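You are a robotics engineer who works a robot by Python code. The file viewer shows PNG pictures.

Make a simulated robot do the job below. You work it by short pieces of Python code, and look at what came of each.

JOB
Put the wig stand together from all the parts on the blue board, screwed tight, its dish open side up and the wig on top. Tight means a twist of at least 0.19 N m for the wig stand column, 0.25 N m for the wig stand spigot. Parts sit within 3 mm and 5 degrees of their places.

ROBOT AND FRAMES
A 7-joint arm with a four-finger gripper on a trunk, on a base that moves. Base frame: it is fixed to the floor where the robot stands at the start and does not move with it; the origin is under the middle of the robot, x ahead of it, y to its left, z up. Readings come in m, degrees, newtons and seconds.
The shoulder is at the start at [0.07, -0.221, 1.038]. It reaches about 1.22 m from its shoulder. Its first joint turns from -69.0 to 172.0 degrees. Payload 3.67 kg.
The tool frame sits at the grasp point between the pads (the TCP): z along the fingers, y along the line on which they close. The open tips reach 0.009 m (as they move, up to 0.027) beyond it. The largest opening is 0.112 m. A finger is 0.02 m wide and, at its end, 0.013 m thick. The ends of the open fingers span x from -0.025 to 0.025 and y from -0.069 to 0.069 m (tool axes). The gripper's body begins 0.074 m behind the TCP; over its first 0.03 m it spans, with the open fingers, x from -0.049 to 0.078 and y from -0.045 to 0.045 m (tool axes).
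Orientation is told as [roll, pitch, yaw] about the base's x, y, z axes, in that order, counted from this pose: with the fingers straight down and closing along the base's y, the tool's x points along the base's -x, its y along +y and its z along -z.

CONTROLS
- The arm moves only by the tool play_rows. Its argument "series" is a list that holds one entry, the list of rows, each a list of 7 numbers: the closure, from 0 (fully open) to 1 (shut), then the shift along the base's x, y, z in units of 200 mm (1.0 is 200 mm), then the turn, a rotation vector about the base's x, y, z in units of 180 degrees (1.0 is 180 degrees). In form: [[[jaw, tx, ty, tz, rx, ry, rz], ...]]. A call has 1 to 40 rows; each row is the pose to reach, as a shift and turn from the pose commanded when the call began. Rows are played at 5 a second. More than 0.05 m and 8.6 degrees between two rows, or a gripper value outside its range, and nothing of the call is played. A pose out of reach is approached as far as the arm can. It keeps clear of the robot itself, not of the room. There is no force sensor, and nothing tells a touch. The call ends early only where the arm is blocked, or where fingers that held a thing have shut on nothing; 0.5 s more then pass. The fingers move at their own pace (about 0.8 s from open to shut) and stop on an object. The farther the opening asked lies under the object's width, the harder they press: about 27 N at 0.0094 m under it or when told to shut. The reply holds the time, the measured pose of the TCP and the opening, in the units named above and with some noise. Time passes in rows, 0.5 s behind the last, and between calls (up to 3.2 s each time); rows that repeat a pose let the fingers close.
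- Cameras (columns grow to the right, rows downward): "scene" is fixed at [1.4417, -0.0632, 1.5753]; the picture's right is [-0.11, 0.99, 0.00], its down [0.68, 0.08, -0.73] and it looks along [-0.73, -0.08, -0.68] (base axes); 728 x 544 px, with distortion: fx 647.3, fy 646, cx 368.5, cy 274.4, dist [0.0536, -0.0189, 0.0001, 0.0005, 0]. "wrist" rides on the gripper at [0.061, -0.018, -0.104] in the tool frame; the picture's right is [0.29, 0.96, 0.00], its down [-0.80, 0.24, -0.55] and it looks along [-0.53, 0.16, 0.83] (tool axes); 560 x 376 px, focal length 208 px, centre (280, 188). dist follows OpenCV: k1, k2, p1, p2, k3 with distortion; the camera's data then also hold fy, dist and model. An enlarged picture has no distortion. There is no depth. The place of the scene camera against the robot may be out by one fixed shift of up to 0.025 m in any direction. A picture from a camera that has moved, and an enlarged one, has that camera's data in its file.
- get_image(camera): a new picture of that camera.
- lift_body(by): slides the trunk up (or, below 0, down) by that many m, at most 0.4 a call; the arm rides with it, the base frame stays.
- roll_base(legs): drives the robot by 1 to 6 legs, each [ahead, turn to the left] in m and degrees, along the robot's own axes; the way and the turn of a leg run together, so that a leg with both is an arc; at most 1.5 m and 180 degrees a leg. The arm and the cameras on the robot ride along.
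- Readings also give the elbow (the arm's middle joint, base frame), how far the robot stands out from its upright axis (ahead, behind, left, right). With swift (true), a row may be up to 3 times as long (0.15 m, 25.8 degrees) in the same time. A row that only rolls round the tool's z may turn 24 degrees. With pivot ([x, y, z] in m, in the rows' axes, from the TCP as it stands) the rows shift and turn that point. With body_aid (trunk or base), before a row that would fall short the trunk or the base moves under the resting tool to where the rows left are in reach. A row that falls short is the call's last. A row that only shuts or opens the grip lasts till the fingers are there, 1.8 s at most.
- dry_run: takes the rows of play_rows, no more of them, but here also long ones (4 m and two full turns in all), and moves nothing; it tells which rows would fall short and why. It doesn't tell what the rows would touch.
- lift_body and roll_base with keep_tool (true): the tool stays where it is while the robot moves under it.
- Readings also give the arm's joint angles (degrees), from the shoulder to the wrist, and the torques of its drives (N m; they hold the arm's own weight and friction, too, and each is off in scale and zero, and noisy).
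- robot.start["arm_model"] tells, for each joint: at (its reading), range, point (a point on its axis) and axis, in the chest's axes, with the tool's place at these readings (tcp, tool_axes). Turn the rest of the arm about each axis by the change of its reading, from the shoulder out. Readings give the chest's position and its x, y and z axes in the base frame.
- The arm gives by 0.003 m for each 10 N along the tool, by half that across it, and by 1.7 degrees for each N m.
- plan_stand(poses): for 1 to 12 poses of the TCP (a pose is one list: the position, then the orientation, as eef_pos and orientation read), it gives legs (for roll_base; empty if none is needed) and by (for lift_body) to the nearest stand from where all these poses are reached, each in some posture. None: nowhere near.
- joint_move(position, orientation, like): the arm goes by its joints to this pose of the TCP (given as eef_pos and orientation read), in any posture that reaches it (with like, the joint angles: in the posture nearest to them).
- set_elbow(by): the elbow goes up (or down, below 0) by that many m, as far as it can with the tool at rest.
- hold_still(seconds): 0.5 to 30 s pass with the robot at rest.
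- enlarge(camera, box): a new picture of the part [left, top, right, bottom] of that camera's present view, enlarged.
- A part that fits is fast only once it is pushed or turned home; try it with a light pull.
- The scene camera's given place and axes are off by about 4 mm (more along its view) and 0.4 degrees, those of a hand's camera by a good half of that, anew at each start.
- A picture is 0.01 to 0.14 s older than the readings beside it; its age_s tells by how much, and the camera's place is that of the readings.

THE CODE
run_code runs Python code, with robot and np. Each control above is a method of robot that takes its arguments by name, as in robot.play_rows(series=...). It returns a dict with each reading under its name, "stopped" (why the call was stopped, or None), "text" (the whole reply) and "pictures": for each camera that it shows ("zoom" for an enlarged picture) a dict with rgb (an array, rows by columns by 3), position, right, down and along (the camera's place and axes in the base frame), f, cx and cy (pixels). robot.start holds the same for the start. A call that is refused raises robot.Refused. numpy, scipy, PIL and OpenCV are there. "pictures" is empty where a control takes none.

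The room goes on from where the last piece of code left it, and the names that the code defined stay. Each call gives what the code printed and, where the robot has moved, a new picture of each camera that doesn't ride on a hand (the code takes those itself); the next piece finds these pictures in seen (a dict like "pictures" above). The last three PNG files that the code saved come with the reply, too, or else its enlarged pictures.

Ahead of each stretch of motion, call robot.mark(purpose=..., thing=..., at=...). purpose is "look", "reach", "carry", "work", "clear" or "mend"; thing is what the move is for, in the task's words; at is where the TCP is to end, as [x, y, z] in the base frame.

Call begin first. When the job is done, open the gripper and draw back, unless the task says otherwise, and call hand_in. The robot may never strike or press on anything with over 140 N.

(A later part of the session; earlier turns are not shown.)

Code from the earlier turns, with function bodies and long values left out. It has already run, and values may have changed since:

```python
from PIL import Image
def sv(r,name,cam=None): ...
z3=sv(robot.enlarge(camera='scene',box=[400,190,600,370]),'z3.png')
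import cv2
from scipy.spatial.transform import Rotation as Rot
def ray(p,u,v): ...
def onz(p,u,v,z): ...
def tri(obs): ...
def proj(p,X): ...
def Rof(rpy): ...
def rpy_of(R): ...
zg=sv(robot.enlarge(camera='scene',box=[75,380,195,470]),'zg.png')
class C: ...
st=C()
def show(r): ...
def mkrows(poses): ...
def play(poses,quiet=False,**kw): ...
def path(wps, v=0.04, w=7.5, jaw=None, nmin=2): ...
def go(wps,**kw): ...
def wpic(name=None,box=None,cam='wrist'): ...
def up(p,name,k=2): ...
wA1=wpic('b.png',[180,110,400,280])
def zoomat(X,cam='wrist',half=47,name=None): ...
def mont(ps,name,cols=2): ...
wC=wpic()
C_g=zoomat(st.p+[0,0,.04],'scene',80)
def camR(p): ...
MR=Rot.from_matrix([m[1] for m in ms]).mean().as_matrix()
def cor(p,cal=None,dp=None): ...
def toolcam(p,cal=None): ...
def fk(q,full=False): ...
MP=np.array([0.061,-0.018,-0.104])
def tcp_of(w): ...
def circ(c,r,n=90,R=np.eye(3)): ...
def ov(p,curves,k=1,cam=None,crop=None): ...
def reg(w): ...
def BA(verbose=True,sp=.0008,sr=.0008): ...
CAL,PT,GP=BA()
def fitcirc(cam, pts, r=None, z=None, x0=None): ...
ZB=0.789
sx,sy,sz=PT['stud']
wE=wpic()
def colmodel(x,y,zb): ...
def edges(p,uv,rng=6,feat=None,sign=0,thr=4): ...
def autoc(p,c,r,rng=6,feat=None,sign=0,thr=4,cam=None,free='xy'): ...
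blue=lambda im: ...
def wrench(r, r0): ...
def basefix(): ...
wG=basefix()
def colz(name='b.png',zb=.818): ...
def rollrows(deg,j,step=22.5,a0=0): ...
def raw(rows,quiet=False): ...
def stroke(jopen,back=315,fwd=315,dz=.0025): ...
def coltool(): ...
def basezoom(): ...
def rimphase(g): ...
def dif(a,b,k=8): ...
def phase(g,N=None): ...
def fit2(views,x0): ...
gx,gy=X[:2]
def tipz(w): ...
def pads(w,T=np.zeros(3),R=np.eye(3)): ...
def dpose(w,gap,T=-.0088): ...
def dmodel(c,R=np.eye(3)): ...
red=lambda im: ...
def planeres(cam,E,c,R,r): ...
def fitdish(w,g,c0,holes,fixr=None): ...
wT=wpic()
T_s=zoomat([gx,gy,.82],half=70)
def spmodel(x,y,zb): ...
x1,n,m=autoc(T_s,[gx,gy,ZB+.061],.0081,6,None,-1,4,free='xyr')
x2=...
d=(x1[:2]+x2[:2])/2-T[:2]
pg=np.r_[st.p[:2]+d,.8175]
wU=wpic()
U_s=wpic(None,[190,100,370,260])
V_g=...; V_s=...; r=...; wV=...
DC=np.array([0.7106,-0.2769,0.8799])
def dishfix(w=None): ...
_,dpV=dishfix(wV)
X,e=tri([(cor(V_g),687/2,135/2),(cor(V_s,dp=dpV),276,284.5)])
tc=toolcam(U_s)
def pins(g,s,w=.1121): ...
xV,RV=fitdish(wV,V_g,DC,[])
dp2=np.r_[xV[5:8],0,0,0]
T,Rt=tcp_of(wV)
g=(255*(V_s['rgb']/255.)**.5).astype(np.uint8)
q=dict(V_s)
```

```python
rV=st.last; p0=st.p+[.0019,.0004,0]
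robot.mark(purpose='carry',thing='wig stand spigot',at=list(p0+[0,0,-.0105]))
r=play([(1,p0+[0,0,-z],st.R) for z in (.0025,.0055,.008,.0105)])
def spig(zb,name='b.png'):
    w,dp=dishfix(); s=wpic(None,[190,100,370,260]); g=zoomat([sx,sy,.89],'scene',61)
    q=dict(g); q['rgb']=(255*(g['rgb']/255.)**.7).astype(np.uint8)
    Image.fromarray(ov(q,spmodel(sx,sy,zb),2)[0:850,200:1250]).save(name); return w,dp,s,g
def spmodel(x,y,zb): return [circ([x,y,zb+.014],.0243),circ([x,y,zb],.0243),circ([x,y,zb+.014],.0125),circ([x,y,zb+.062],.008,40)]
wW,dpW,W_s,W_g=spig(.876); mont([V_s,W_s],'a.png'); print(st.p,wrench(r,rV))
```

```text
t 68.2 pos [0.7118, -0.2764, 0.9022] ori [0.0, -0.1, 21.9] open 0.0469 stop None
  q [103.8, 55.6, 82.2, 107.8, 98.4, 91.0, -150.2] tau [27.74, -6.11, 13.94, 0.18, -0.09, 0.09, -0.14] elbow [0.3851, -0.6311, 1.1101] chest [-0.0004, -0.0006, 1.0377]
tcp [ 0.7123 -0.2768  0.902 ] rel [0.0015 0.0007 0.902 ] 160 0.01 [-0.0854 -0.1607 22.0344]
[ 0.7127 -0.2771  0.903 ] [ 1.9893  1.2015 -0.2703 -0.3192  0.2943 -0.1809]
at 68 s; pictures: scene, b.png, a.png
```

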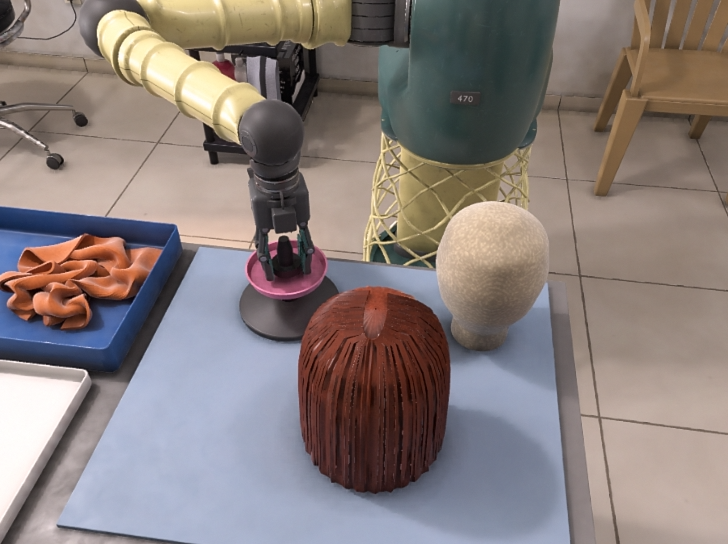

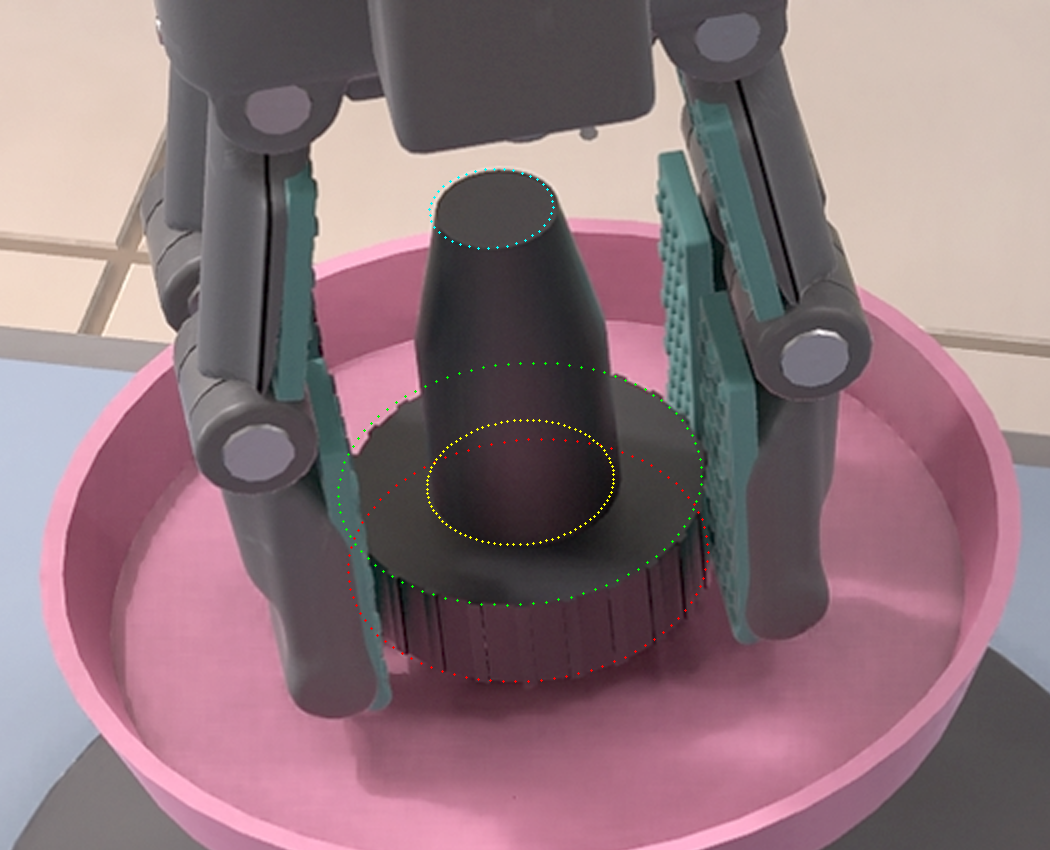

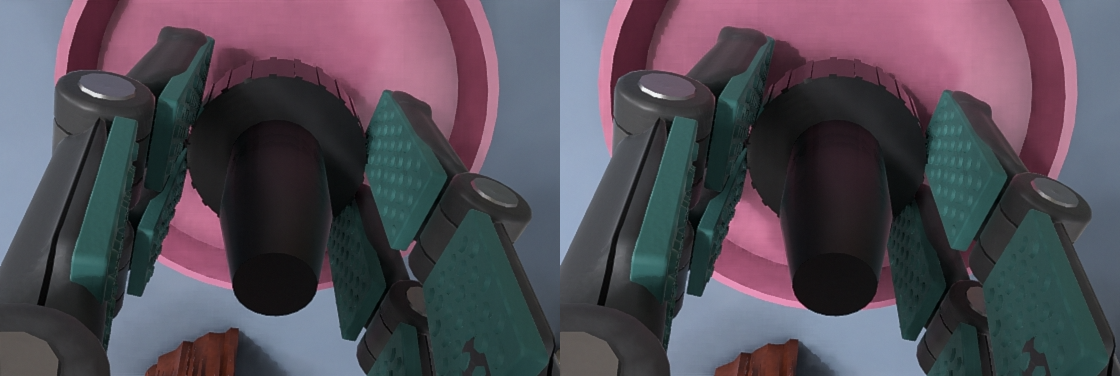

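```python
robot.mark(purpose='work',thing='wig stand spigot',at=[sx,sy,.897])
r=play([(1,st.p+[0,0,-z],st.R) for z in (.003,.0058)])
wX,dpX,X_s,X_g=spig(.8725,'a.png'); print(st.p,wrench(r,rV))
zact=tcp_of(wX)[0][2]+dpX[2]; print('press mm',(zact-(st.p[2]-.001))*1000)
AX=np.array([.7110,-.2776])
if zact-(st.p[2]-.001)>0.0008:
    o=np.r_[st.p[:2]-AX,0]; rows=rollrows(-312,1)
    for i,x in enumerate(rows):
        x[1:4]=list((Rot.from_rotvec([0,0,x[6]*np.pi]).apply(o)-o+[0,0,-.0005*(i+1)/len(rows)])/.2)
    r=raw(rows); wY,dpY,Y_s,Y_g=spig(.8714); mont([X_s,Y_s],'c.png')
```

```text
t 69.0 pos [0.7109, -0.2766, 0.8994] ori [-0.1, 0.0, 21.9] open 0.0469 stop None
  q [103.7, 55.6, 82.0, 107.8, 98.2, 90.8, -150.2] tau [25.35, -7.97, 11.21, 2.23, -0.06, -0.24, -0.03] elbow [0.385, -0.6294, 1.1087] chest [-0.0008, -0.0005, 1.0379]
tcp [ 0.7123 -0.2774  0.8992] rel [0.0015 0.0001 0.8992] 166 0.01 [-0.112  -0.053  22.1175]
[ 0.7127 -0.2771  0.8972] [ 4.1254 -2.1516  5.11    0.1571  0.9486 -0.0703]
press mm 3.029240353091489
t 72.2 pos [0.711, -0.2755, 0.8992] ori [-0.1, 0.1, 70.0] open 0.0469 stop None
  q [114.5, 53.8, 67.9, 107.8, 102.8, 84.0, 160.4] tau [26.06, -13.8, 13.44, 1.14, 0.43, -0.83, -0.26] elbow [0.3786, -0.6219, 1.1624] chest [0.0005, 0.0001, 1.0365]
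  cmd [ 0.7118 -0.276   0.8967] [ 0.  0. 70.] [10.0, -330.0]
tcp [ 0.7118 -0.2764  0.8981] rel [0.001  0.0011 0.8981] 168 0.01 [-0.1623  0.0958 70.2609]
at 72 s; pictures: scene, a.png, b.png, c.png
```

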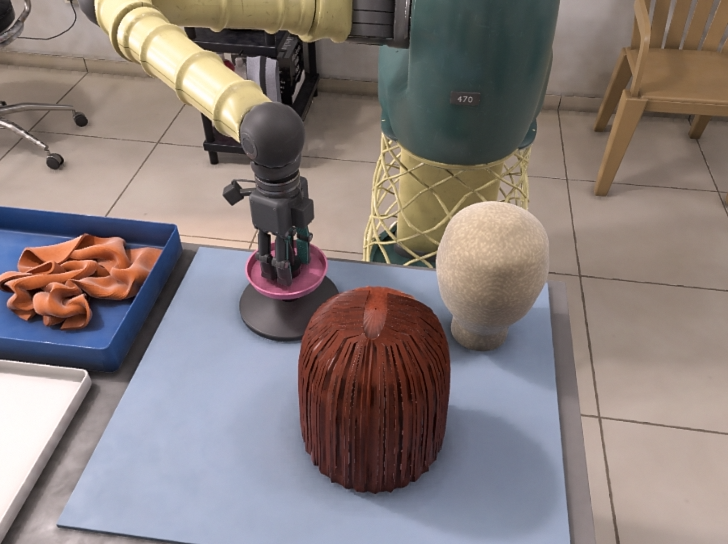

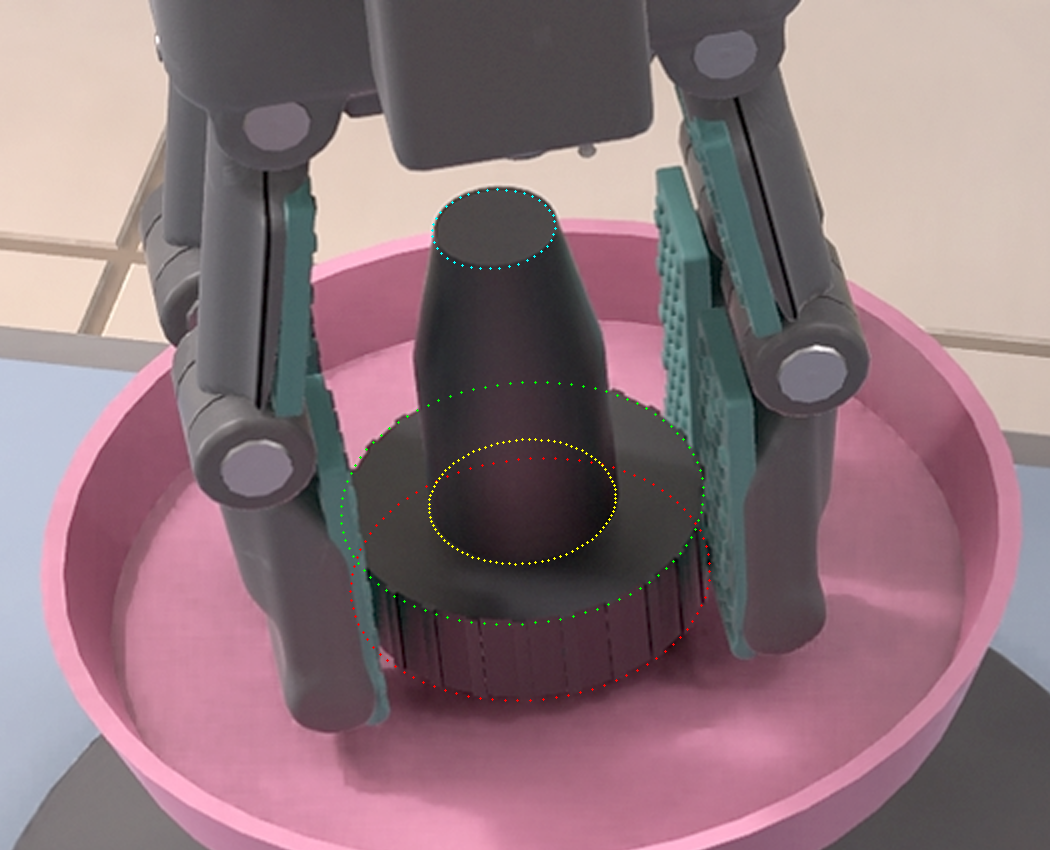

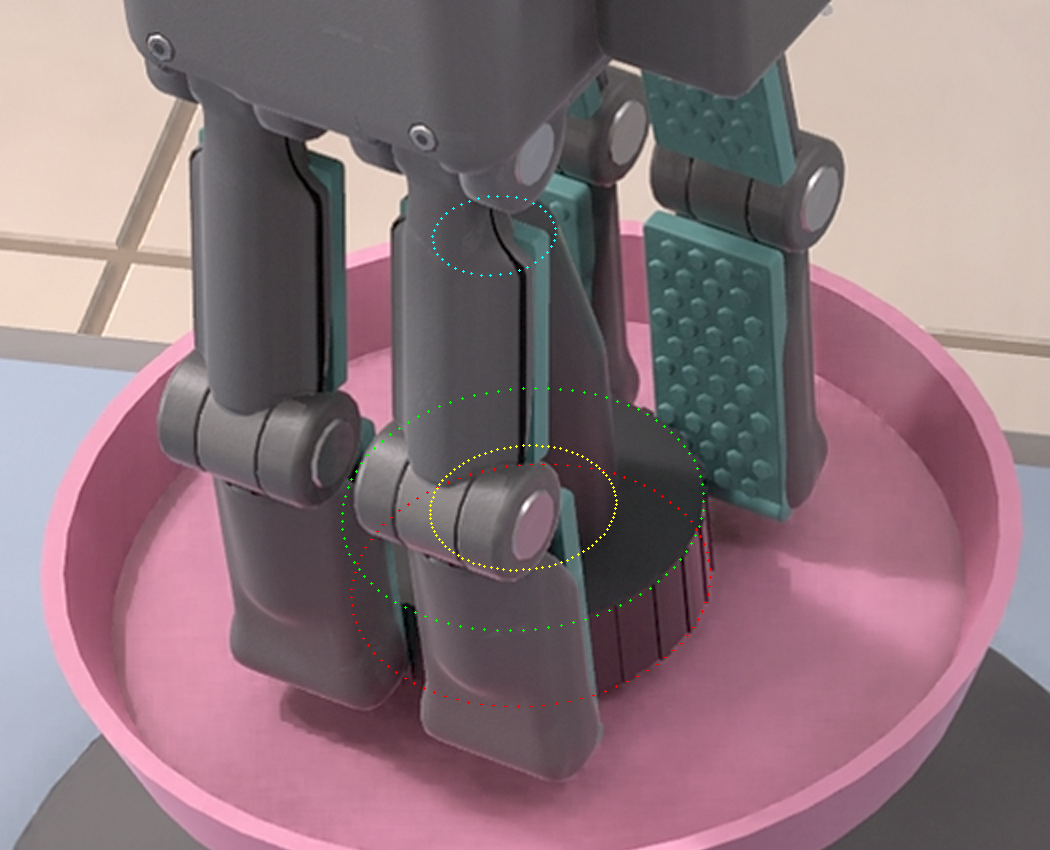

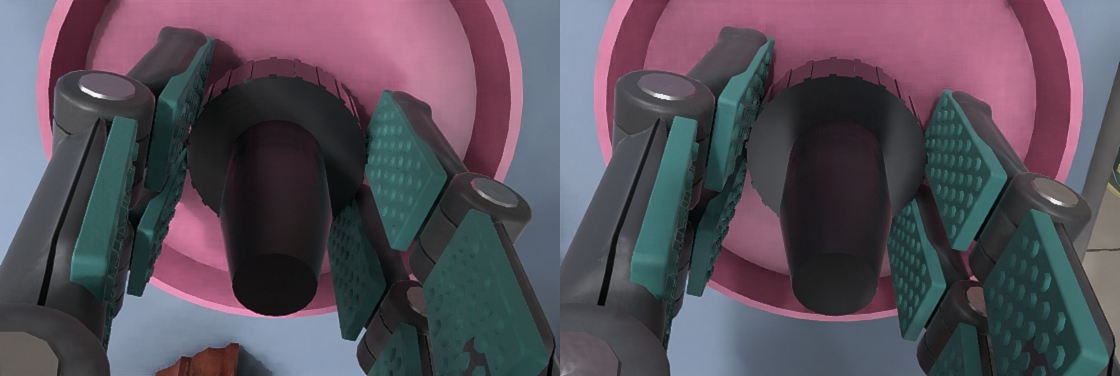

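```python
def stroke2(zgrip,jopen=.465,back=315,fwd=315,dz=.002):
    d=(np.r_[AX,zgrip]-st.p)/.2
    b=rollrows(back,jopen)
    for i,x in enumerate(b): x[1:4]=list(d*min(1,(i+1)/min(8,len(b))))
    f=rollrows(-fwd,1,a0=back)
    for i,x in enumerate(f): x[1:4]=list(d+[0,0,-dz*(i+1)/len(f)/.2])
    return raw([[jopen,0,0,0,0,0,0]]+b+[[1,*d,0,0,back/180]]+f)
def spz(s,dp,zg):
    x,n,m=autoc(s,[sx,sy,zg+.062],.0081,10,None,0,1.5,cam=cor(s,dp=dp),free='z'); return x[2]-.062,n,m
zb=.8718; ims=[]
for k in range(2):
    robot.mark(purpose='work',thing='wig stand spigot',at=[sx,sy,zb+.028])
    r=stroke2(zb+.030); zb-=.0011
    wY,dpY,Y_s,Y_g=spig(zb); ims.append(Y_s); print(zb,spz(Y_s,dpY,zb))
    if r['orientation'][2]-70>.45 or r['stopped']: break
mont(ims,'c.png'); bY=basezoom()
```

```text
t 80.1 pos [0.7109, -0.2771, 0.9006] ori [0.2, 0.0, 69.5] open 0.0459 stop None
  q [114.7, 53.9, 67.7, 107.7, 103.2, 84.1, 160.7] tau [26.19, -11.56, 11.77, 0.34, -0.09, 0.18, -0.1] elbow [0.377, -0.6228, 1.1656] chest [0.0007, -0.0006, 1.0382]
  cmd [ 0.711  -0.2776  0.8998] [ 0.  0. 70.] [10.0, -330.0]
tcp [ 0.7114 -0.2772  0.8999] rel [0.0006 0.0004 0.8999] 169 0.01 [ 0.2325  0.0057 69.6777]
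0.8707 (np.float64(0.8709566210248805), 120, 0.14)
t 87.3 pos [0.7097, -0.2771, 0.8989] ori [0.2, -0.1, 70.1] open 0.0473 stop None
  q [114.3, 54.1, 68.2, 107.7, 103.1, 84.1, 160.3] tau [27.1, -9.68, 13.12, 0.04, -0.24, 0.17, -0.14] elbow [0.3796, -0.6222, 1.1626] chest [0.0007, -0.0004, 1.0382]
  cmd [ 0.711  -0.2776  0.8987] [ 0.  0. 70.] [10.0, -330.0]
tcp [ 0.7114 -0.2773  0.8989] rel [0.0006 0.0003 0.8989] 168 0.03 [ 0.2101 -0.1315 70.1807]
0.8696 (np.float64(0.8697791856497159), 166, 0.17)
at 87 s; pictures: scene, b.png, c.png
```

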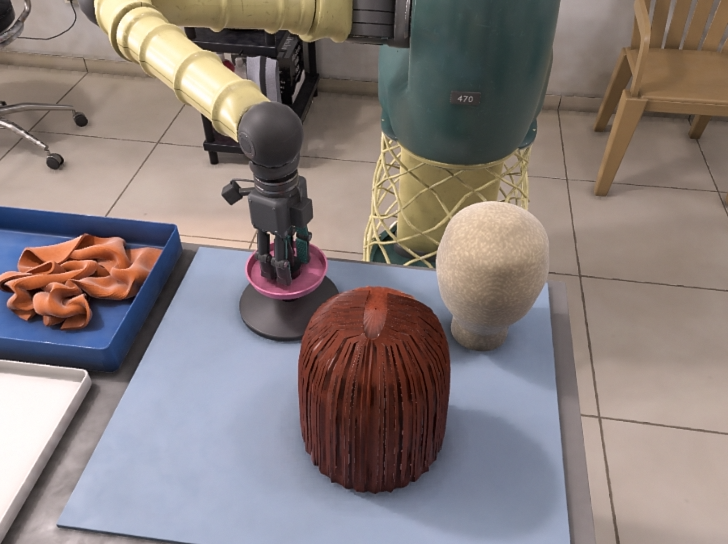

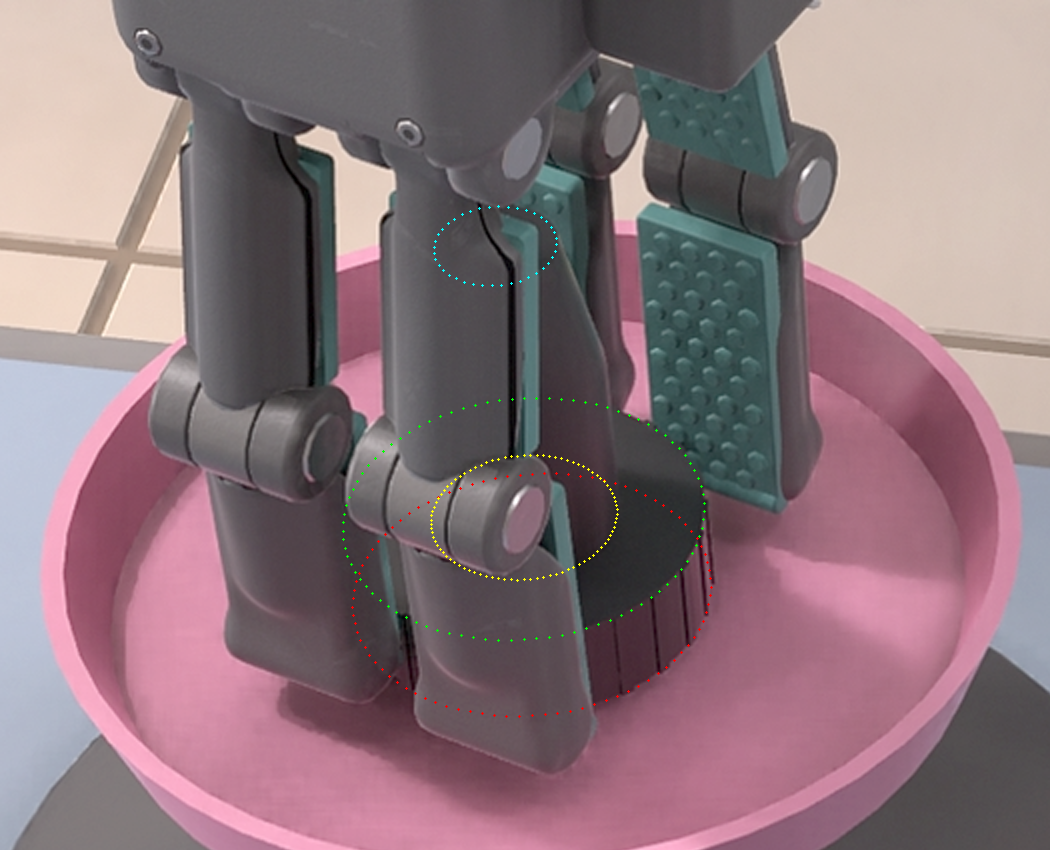

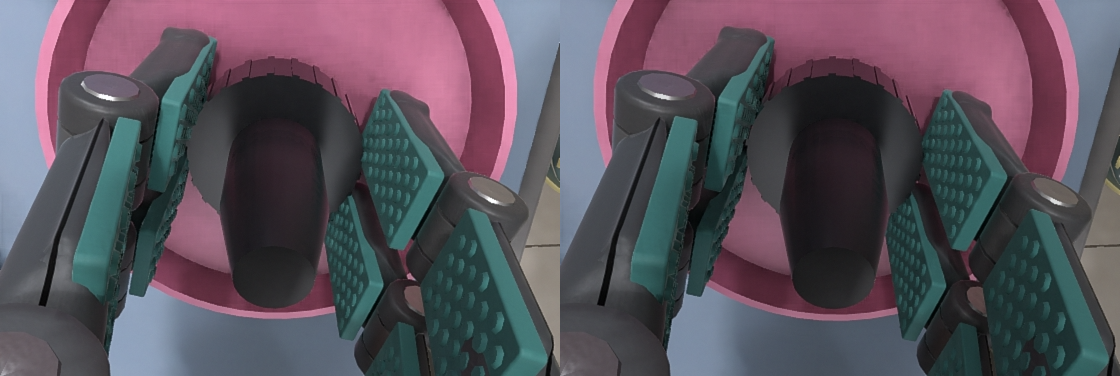

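```python
robot.mark(purpose='work',thing='wig stand spigot',at=[sx,sy,zb+.028])
r=stroke2(zb+.0298,dz=.003); zb-=.0011
wZ,dpZ,Z_s,Z_g=spig(zb); print(zb,spz(Z_s,dpZ,zb)); bZ=basezoom(); mont([Y_s,Z_s],'c.png'); mont([dif(bY,bZ)],'a.png',1)
```

```text
t 94.8 pos [0.7109, -0.2772, 0.8985] ori [0.3, 0.0, 69.8] open 0.0461 stop None
  q [114.3, 54.0, 68.0, 107.7, 103.0, 84.1, 160.6] tau [25.01, -11.85, 12.21, 1.03, -0.13, -0.3, -0.15] elbow [0.3791, -0.6229, 1.1636] chest [0.0004, -0.0006, 1.0382]
  cmd [ 0.711  -0.2776  0.8964] [ 0.  0. 70.] [10.0, -330.0]
tcp [ 0.7113 -0.2774  0.898 ] rel [0.0005 0.0001 0.898 ] 169 0.01 [ 0.169   0.011  69.9463]
0.8685 (np.float64(0.8687194653869488), 182, 0.15)
at 95 s; pictures: scene, b.png, c.png, a.png
```

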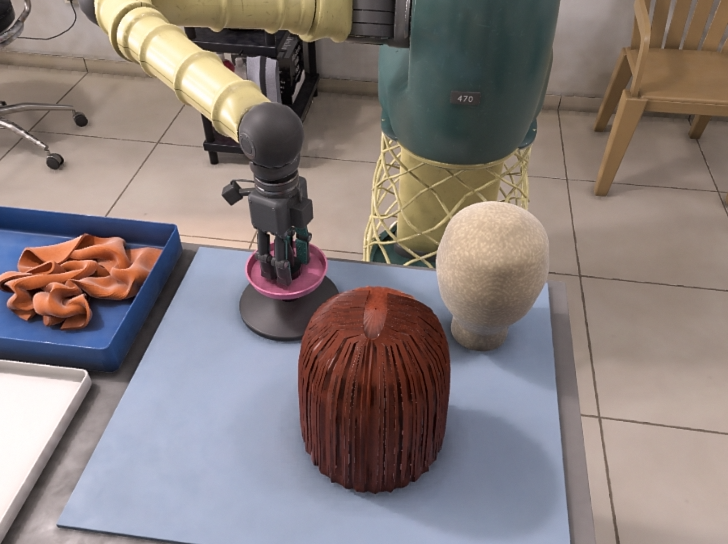

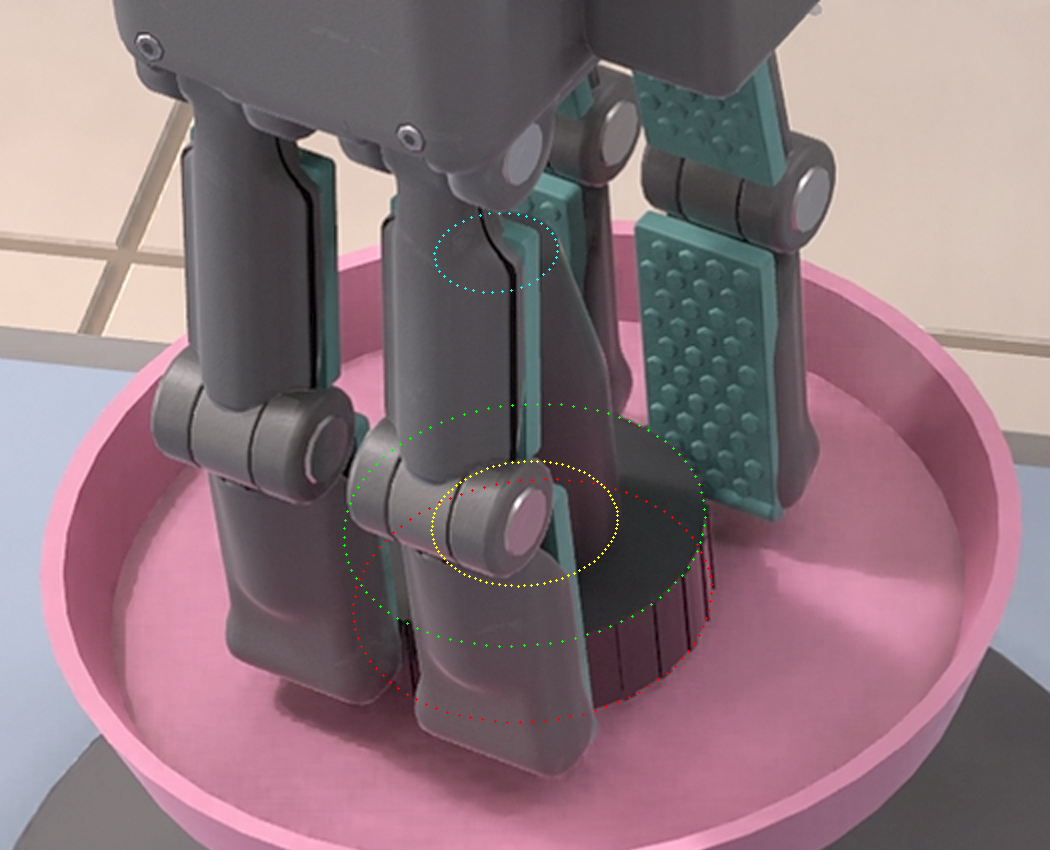

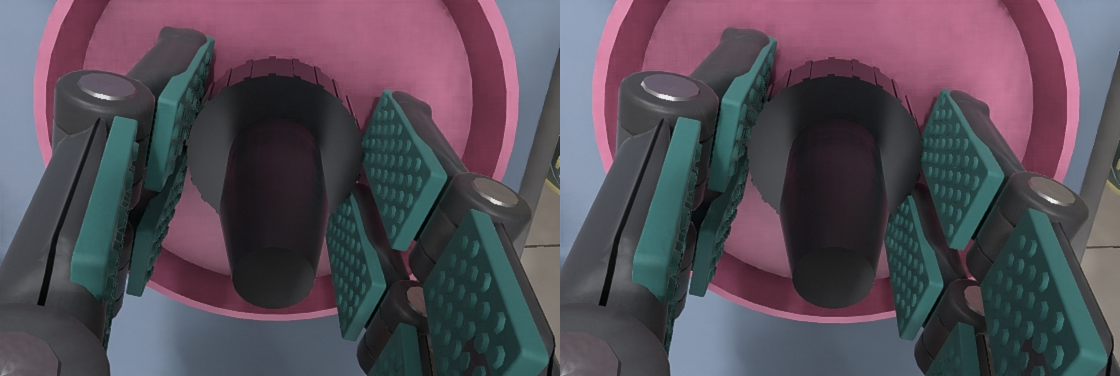

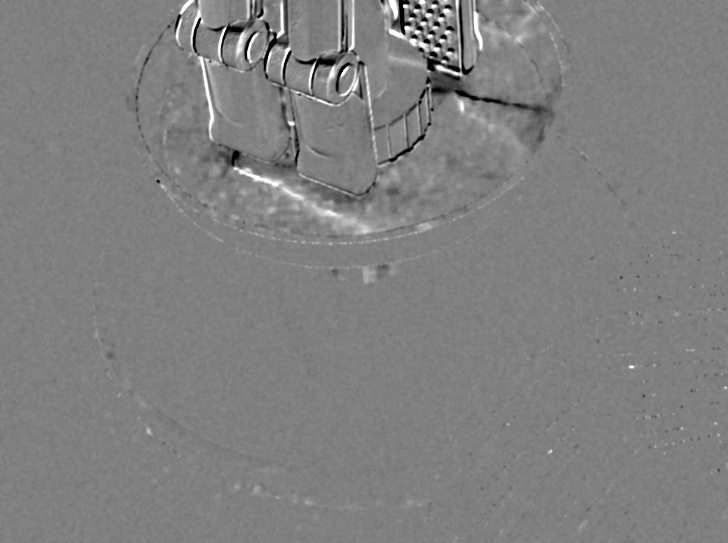

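```python
robot.mark(purpose='work',thing='wig stand spigot',at=[sx,sy,.896])
d=(np.r_[AX,zb+.029]-st.p)/.2; back=292.5
b=rollrows(back,.465)
for i,x in enumerate(b): x[1:4]=list(d*min(1,(i+1)/8))
angs=[22,44,66,88,110,132,152,168,180,190,198]
f=[[1,*(d+[0,0,-.004*min(1,(i+1)/8)/.2]),0,0,(back-a)/180] for i,a in enumerate(angs)]
r=raw([[.465,0,0,0,0,0,0]]+b+[[1,*d,0,0,back/180]]+f)
wZ2,dpZ2,Z2_s,Z2_g=spig(.868); print(spz(Z2_s,dpZ2,.868)); bZ2=basezoom(); mont([Z_s,Z2_s],'c.png'); mont([dif(bZ,bZ2)],'a.png',1)
```

```text
t 101.2 pos [0.7103, -0.2763, 0.8959] ori [-0.1, 0.1, 165.4] open 0.0469 stop None
  q [110.2, 54.9, 73.2, 108.0, 100.9, 86.3, 65.6] tau [24.45, -10.69, 10.91, 1.87, 0.3, -0.05, 0.81] elbow [0.3807, -0.6272, 1.142] chest [0.0007, -0.0009, 1.0377]
  cmd [ 0.711  -0.2776  0.8935] [  0.    0.  164.5] [100.0, -240.0]
tcp [ 0.7108 -0.2772  0.8958] rel [-0.      0.0004  0.8958] 170 0.03 [ -0.0813   0.1811 165.4534]
(np.float64(0.8680180156792174), 187, 0.12)
at 101 s; pictures: scene, b.png, c.png, a.png
```

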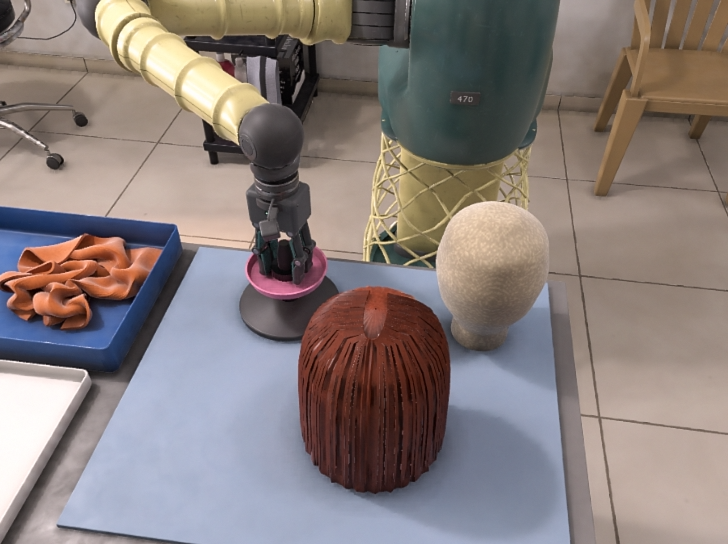

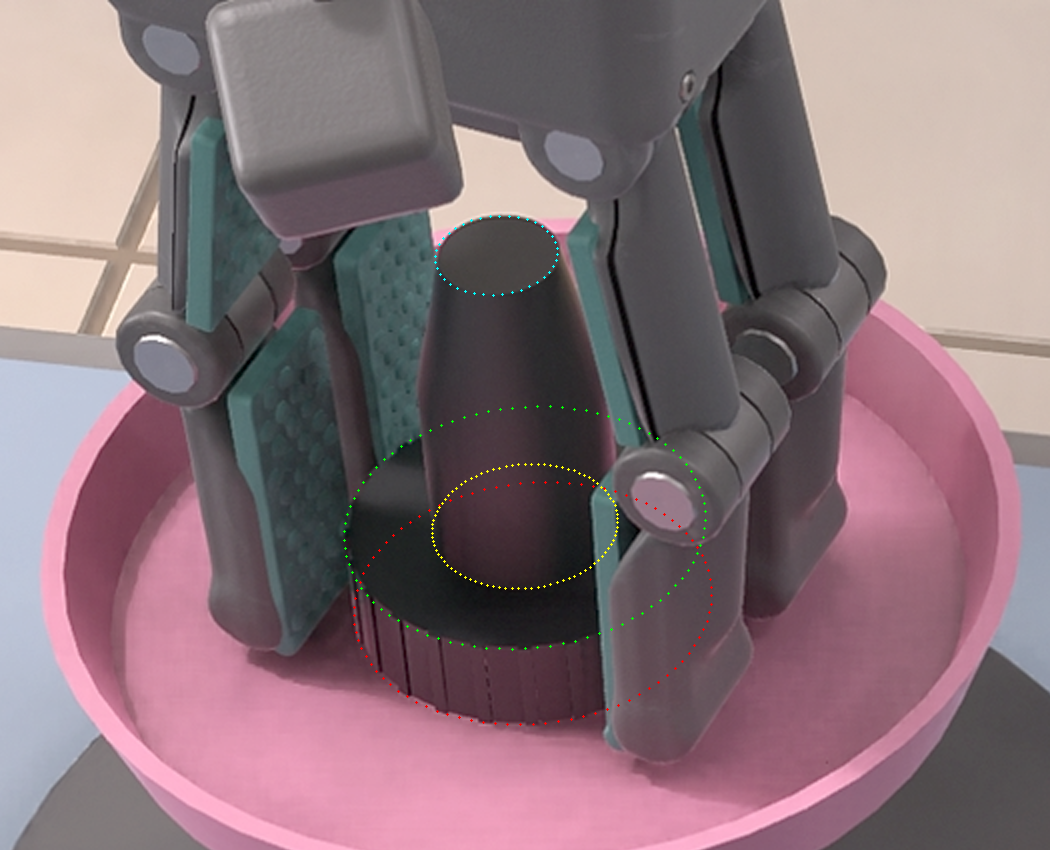

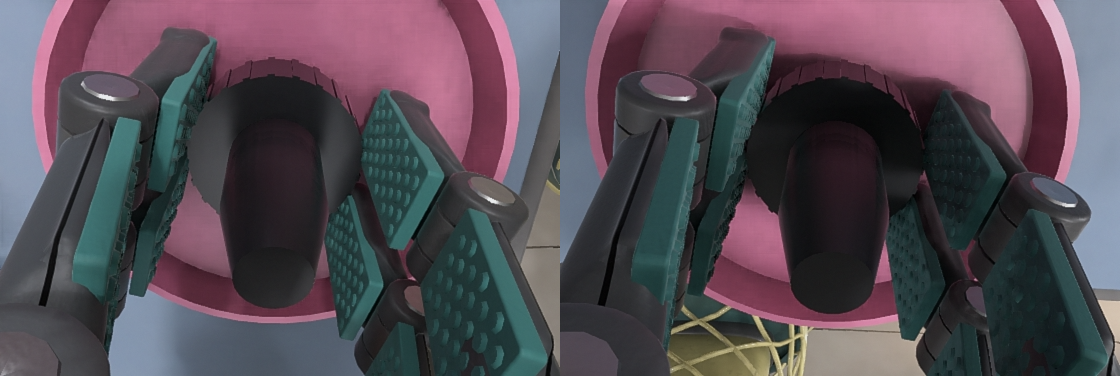

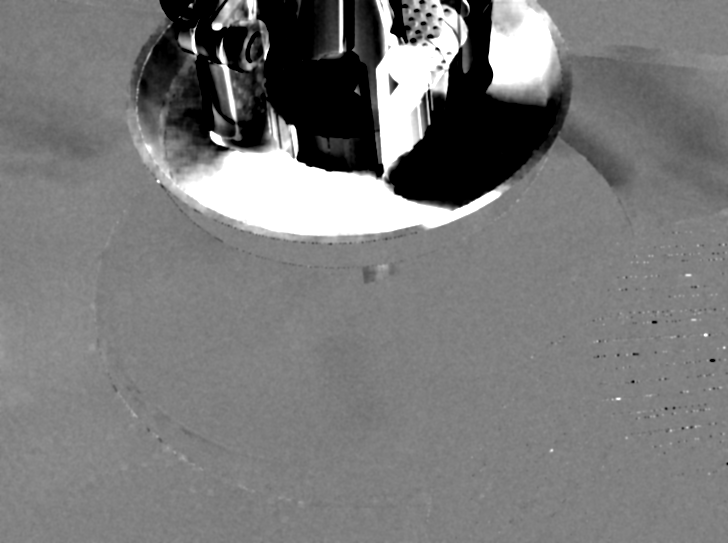

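```python
def hull_uv(cam,c,zs,rs,ell=(1,0)):
    return [proj(cam,circ([c[0],c[1],z],r,72)) for z,r in zip(zs,rs)]
def sil(p,pts,c):
    # for each silhouette ray: radial distance as function of z -> envelope
    cam=cor(p); zs=np.arange(ZB-.004,1.07,.002); out=[]
    for u,v in pts:
        o,d=ray(cam,u,v); P=o+d*((zs-o[2])/d[2])[:,None]; out.append(np.hypot(*(P[:,:2]-c).T))
    return zs,np.min(out,0)
def gcut(p,poly,it=4,band=10):
    im=np.ascontiguousarray(p['rgb']); m=np.zeros(im.shape[:2],np.uint8); cv2.fillPoly(m,[np.array(poly,np.int32)],1)
    k=np.ones((2*band+1,2*band+1),np.uint8); mask=np.full(m.shape,cv2.GC_BGD,np.uint8); mask[cv2.dilate(m,k)>0]=cv2.GC_PR_BGD; mask[m>0]=cv2.GC_PR_FGD; mask[cv2.erode(m,k)>0]=cv2.GC_FGD
    cv2.grabCut(im,mask,None,np.zeros((1,65)),np.zeros((1,65)),it,cv2.GC_INIT_WITH_MASK); M=((mask==1)|(mask==3)).astype(np.uint8)
    M=cv2.morphologyEx(M,cv2.MORPH_OPEN,np.ones((5,5),np.uint8))
    cs,_=cv2.findContours(M,cv2.RETR_EXTERNAL,cv2.CHAIN_APPROX_NONE); return max(cs,key=len)[:,0]
from scipy.interpolate import splprep,splev
def dens(pts,n=120):
    t,_=splprep(np.array(pts,float).T,s=0,k=2); return np.array(splev(np.linspace(0,1,n),t)).T
hs=np.vstack([dens([(224,381),(196,340),(179,280),(173,215),(185,150),(215,92),(260,55),(342,34),(420,50),(470,86),(500,130),(511,190),(508,255),(488,305),(460,355),(425,393),(390,411)]),
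  dens([(390,415),(388,440),(365,472),(310,488),(255,470),(225,442),(218,412),(223,384)],60)])
hw=dens([(225,73),(190,98),(163,135),(150,190),(158,245),(195,285),(255,301),(315,282),(350,240),(359,190),(350,140),(320,98),(286,74)])
# axis from the bisecting planes of the widest silhouette points
def bis(p,pts):
    cam=cor(p); a=np.unwrap([np.arctan2(*ray(cam,u,v)[1][[1,0]]) for u,v in pts]); m=(a.max()+a.min())/2; return cam['position'][:2],np.array([np.cos(m),np.sin(m)]),(a.max()-a.min())/2
(o1,d1,h1),(o2,d2,h2)=bis(z3,hs),bis(wA1,hw)
t=np.linalg.solve(np.c_[d1,-d2],o2-o1); HC=o1+d1*t[0]; print(HC,t*np.sin([h1,h2]))
print('neck bottom',fitcirc(cor(z3),[(388,440),(365,472),(310,488),(255,470),(225,442)],z=ZB,x0=[.73,.04,.04]), bis(z3,hs[120:]),d1)
zs,ra=sil(z3,hs,HC); _,rb=sil(wA1,hw,HC)
cam=cor(z3); uax=proj(cam,np.array([[*HC,ZB],[*HC,1.03]])); side=np.cross(uax[1]-uax[0],hs-uax[0])>0
_,rl=sil(z3,hs[~side],HC); _,rr=sil(z3,hs[side],HC)
for i in range(2,len(zs),5): print(round(zs[i]-ZB,3),np.round([rl[i],rr[i],rb[i]],4))
h1z=wpic('a.png',[425,260,545,360],'scene'); h2z=wpic('b.png',[425,195,560,300],'scene')
```

```text
[0.7275 0.0426] [0.0823 0.0799]
neck bottom (array([0.7275, 0.0431, 0.789 , 0.0465]), np.float64(0.000676971107594633)) (array([ 1.4614, -0.0612]), array([-0.9901,  0.1406]), np.float64(0.06308838882506862)) [-0.9901  0.14  ]
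0.0 [0.0456 0.0461 0.0429]
0.01 [0.0462 0.0464 0.0452]
0.02 [0.0451 0.0448 0.0477]
0.03 [0.0456 0.0449 0.0504]
0.04 [0.0479 0.047  0.0532]
0.05 [0.052  0.0508 0.0562]
0.06 [0.0573 0.0561 0.0593]
0.07 [0.0634 0.0623 0.0624]
0.08 [0.0684 0.069  0.0654]
0.09 [0.0719 0.0726 0.0683]
0.1 [0.0745 0.0752 0.071 ]
0.11 [0.0768 0.0773 0.0735]
0.12 [0.0788 0.0788 0.0757]
0.13 [0.0806 0.0803 0.0777]
0.14 [0.0818 0.0815 0.0792]
0.15 [0.0823 0.0823 0.0799]
0.16 [0.0821 0.0817 0.0795]
0.17 [0.0811 0.0799 0.0784]
0.18 [0.0795 0.0776 0.0767]
0.19 [0.0772 0.075  0.0746]
0.2 [0.0735 0.0719 0.0719]
0.21 [0.0674 0.0663 0.0676]
0.22 [0.0583 0.0576 0.0609]
0.23 [0.0452 0.0453 0.0514]
0.24 [0.0314 0.0315 0.0401]
0.25 [0.0175 0.0178 0.0287]
0.26 [0.0037 0.0051 0.0172]
0.27 [0.0101 0.0108 0.0056]
0.28 [0.024  0.0243 0.0059]
at 101 s; pictures: a.png, b.png
```

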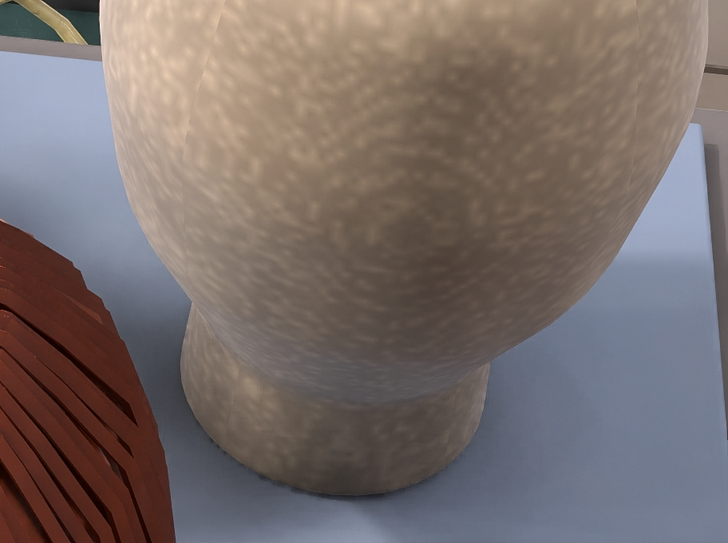

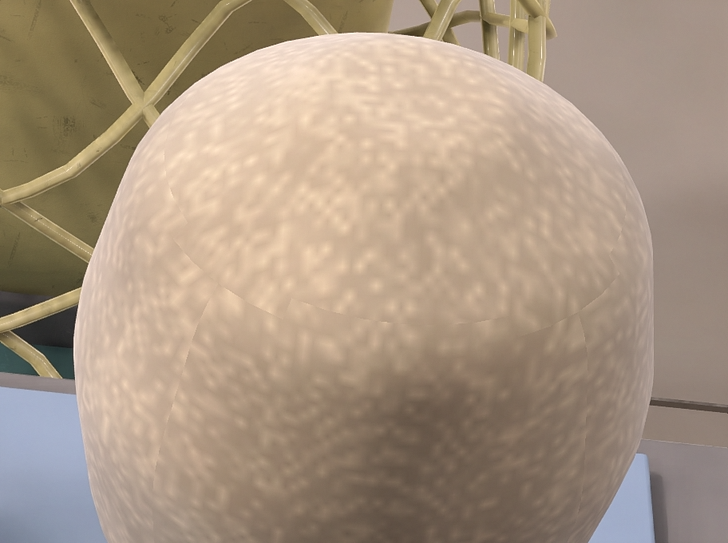

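```python
HC=np.array([.7275,.043])
hand=zoomat(st.p+[0,0,.12],'scene',100,'a.png')
def cropup(p,box,k):
    l,t,r_,b=box; q=dict(p); q['rgb']=cv2.resize(np.ascontiguousarray(p['rgb'][t:b,l:r_]),None,fx=k,fy=k,interpolation=cv2.INTER_CUBIC); q['f']=p['f']*k; q['cx']=(p['cx']-l)*k; q['cy']=(p['cy']-t)*k
    if 'fy' in p: q['fy']=p['fy']*k
    return q
nE=cropup(wE,[400,240,530,376],5); nG=cropup(wG,[400,240,530,376],5)
mont([nE,nG],'b.png'); up(wZ2,'c.png')
```

```text
at 101 s; pictures: a.png, b.png, c.png
```

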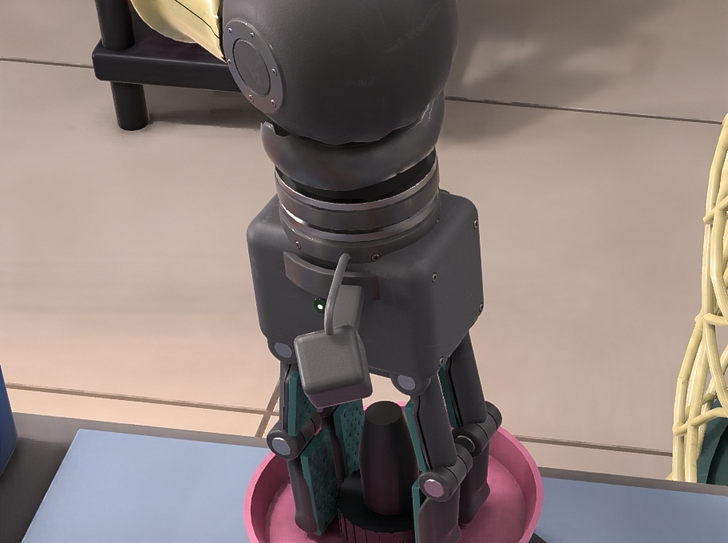

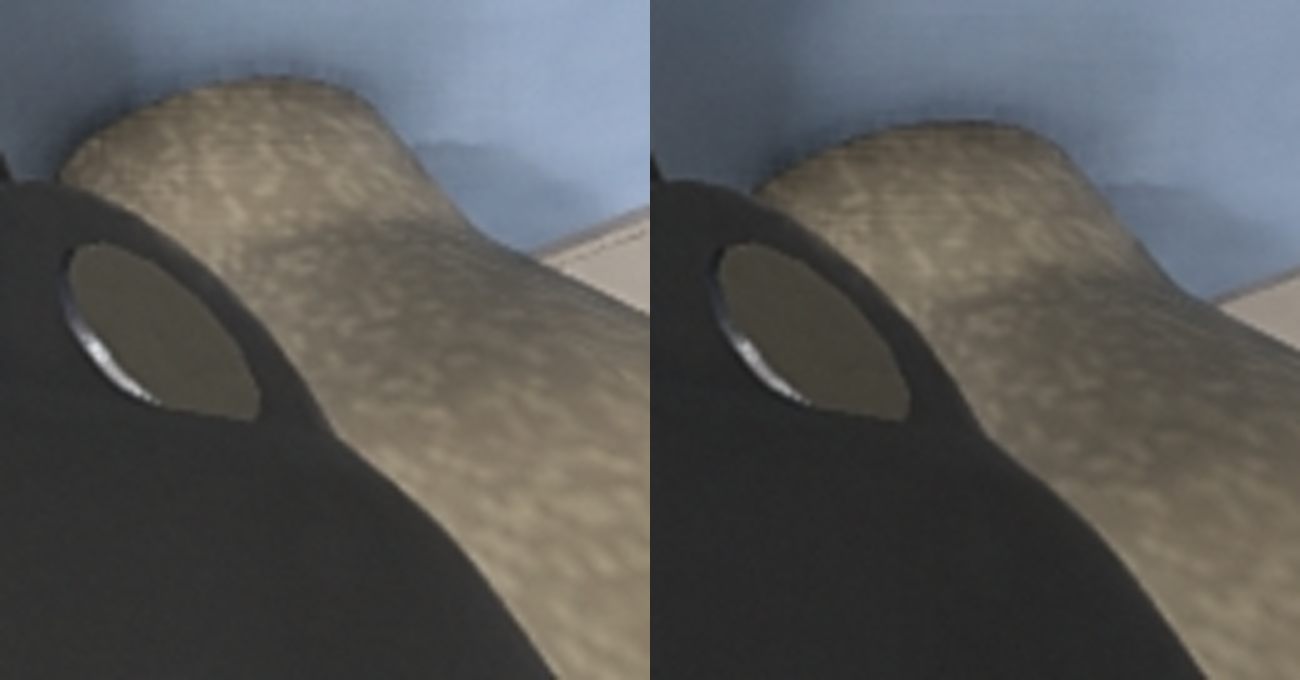

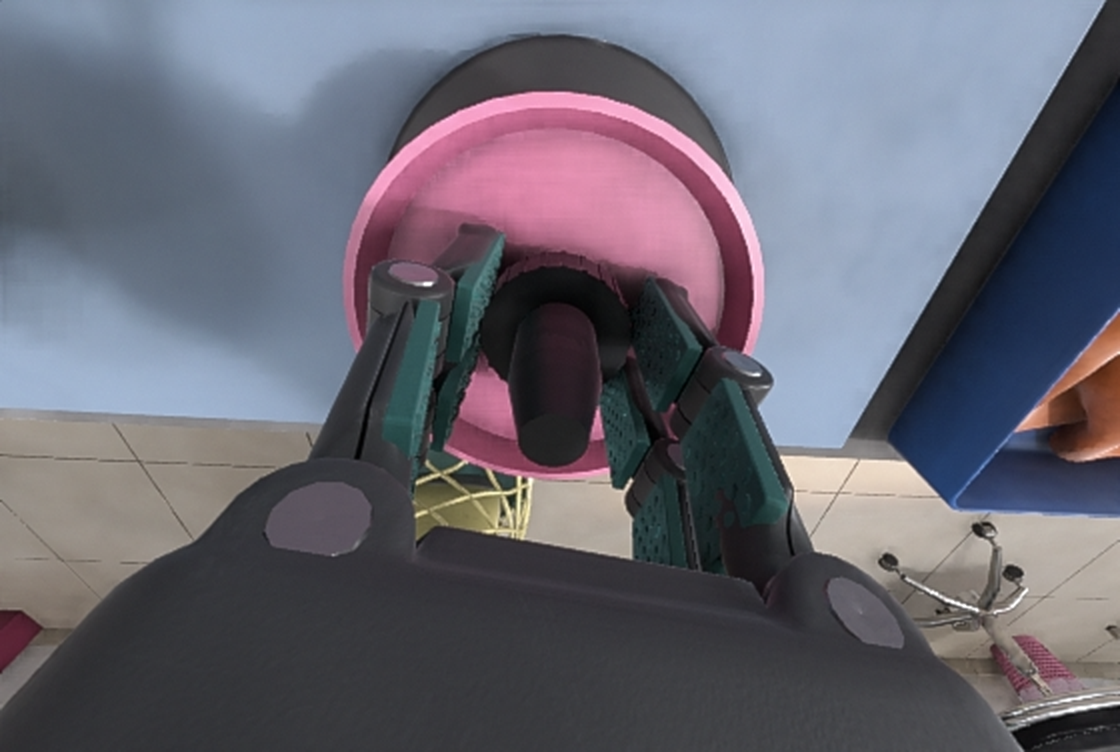

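```python
print(fitcirc(cor(nG),np.array([(770,180),(820,150),(900,127),(970,122),(1030,131)])-[650,0],r=.0465,z=ZB,x0=HC))
pts=np.vstack([dens(np.array([(1055,148),(1090,187),(1135,238),(1175,287)])-[650,0],40),dens(np.array([(1175,287),(1215,305),(1260,329),(1299,351)])-[650,0],40)])
_,rn=sil(nG,pts,HC)
for i in range(2,50,2): print(round(zs[i]-ZB,3),round(rn[i],4),round(ra[i],4),end=' | ')
def boxpts(lo,hi,R=np.eye(3),o=np.zeros(3),n=12):
    out=[]; L=np.array([lo,hi],float)
    for a in range(3):
        b,c=[k for k in range(3) if k!=a]
        for i in(0,1):
            for j in(0,1):
                P=np.zeros((n,3)); P[:,a]=np.linspace(lo[a],hi[a],n); P[:,b]=L[i,b]; P[:,c]=L[j,c]; out.append(P)
    return np.vstack(out)@R.T+o
T,Rt=tcp_of(wZ2); T=T+dpZ2[:3]
camb=boxpts([-.0125,-.0125,-.026],[.0125,.0125,-.002],MR,MP); body=boxpts([-.03,-.045,-.148],[.03,.045,-.081],n=20); bx=boxpts([-.049,-.017,-.13],[-.03,.017,-.087])
W=lambda P:T+P@Rt.T
Image.fromarray(ov(hand,[W(camb),W(body),W(circ([0,0,-.16],.04)),W(circ([0,0,-.221],.052))],2)).save('a.png')
T,Rt=tcp_of(wC); Image.fromarray(ov(C_g,[W(bx),W(body)],2)).save('b.png')
print(camb.min(0),camb.max(0))
```

```text
(array([0.732 , 0.0452, 0.789 , 0.0465]), np.float64(0.0007055195284087837))
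0.0 0.0415 0.0456 | 0.004 0.0415 0.0462 | 0.008 0.0414 0.0463 | 0.012 0.0414 0.046 | 0.016 0.0414 0.0454 | 0.02 0.0413 0.0448 | 0.024 0.0412 0.0446 | 0.028 0.041 0.0447 | 0.032 0.0408 0.0452 | 0.036 0.0405 0.046 | 0.04 0.0411 0.047 | 0.044 0.0437 0.0484 | 0.048 0.046 0.05 | 0.052 0.0479 0.0518 | 0.056 0.0498 0.0538 | 0.06 0.0519 0.0561 | 0.064 0.0563 0.0585 | 0.068 0.0628 0.061 | 0.072 0.0709 0.0637 | 0.076 0.0801 0.0664 | 0.08 0.09 0.0684 | 0.084 0.1005 0.07 | 0.088 0.1114 0.0714 | 0.092 0.1225 0.0725 | [ 0.0485 -0.0371 -0.1326] [ 0.0883 -0.0034 -0.0987]
at 101 s; pictures: a.png, b.png
```

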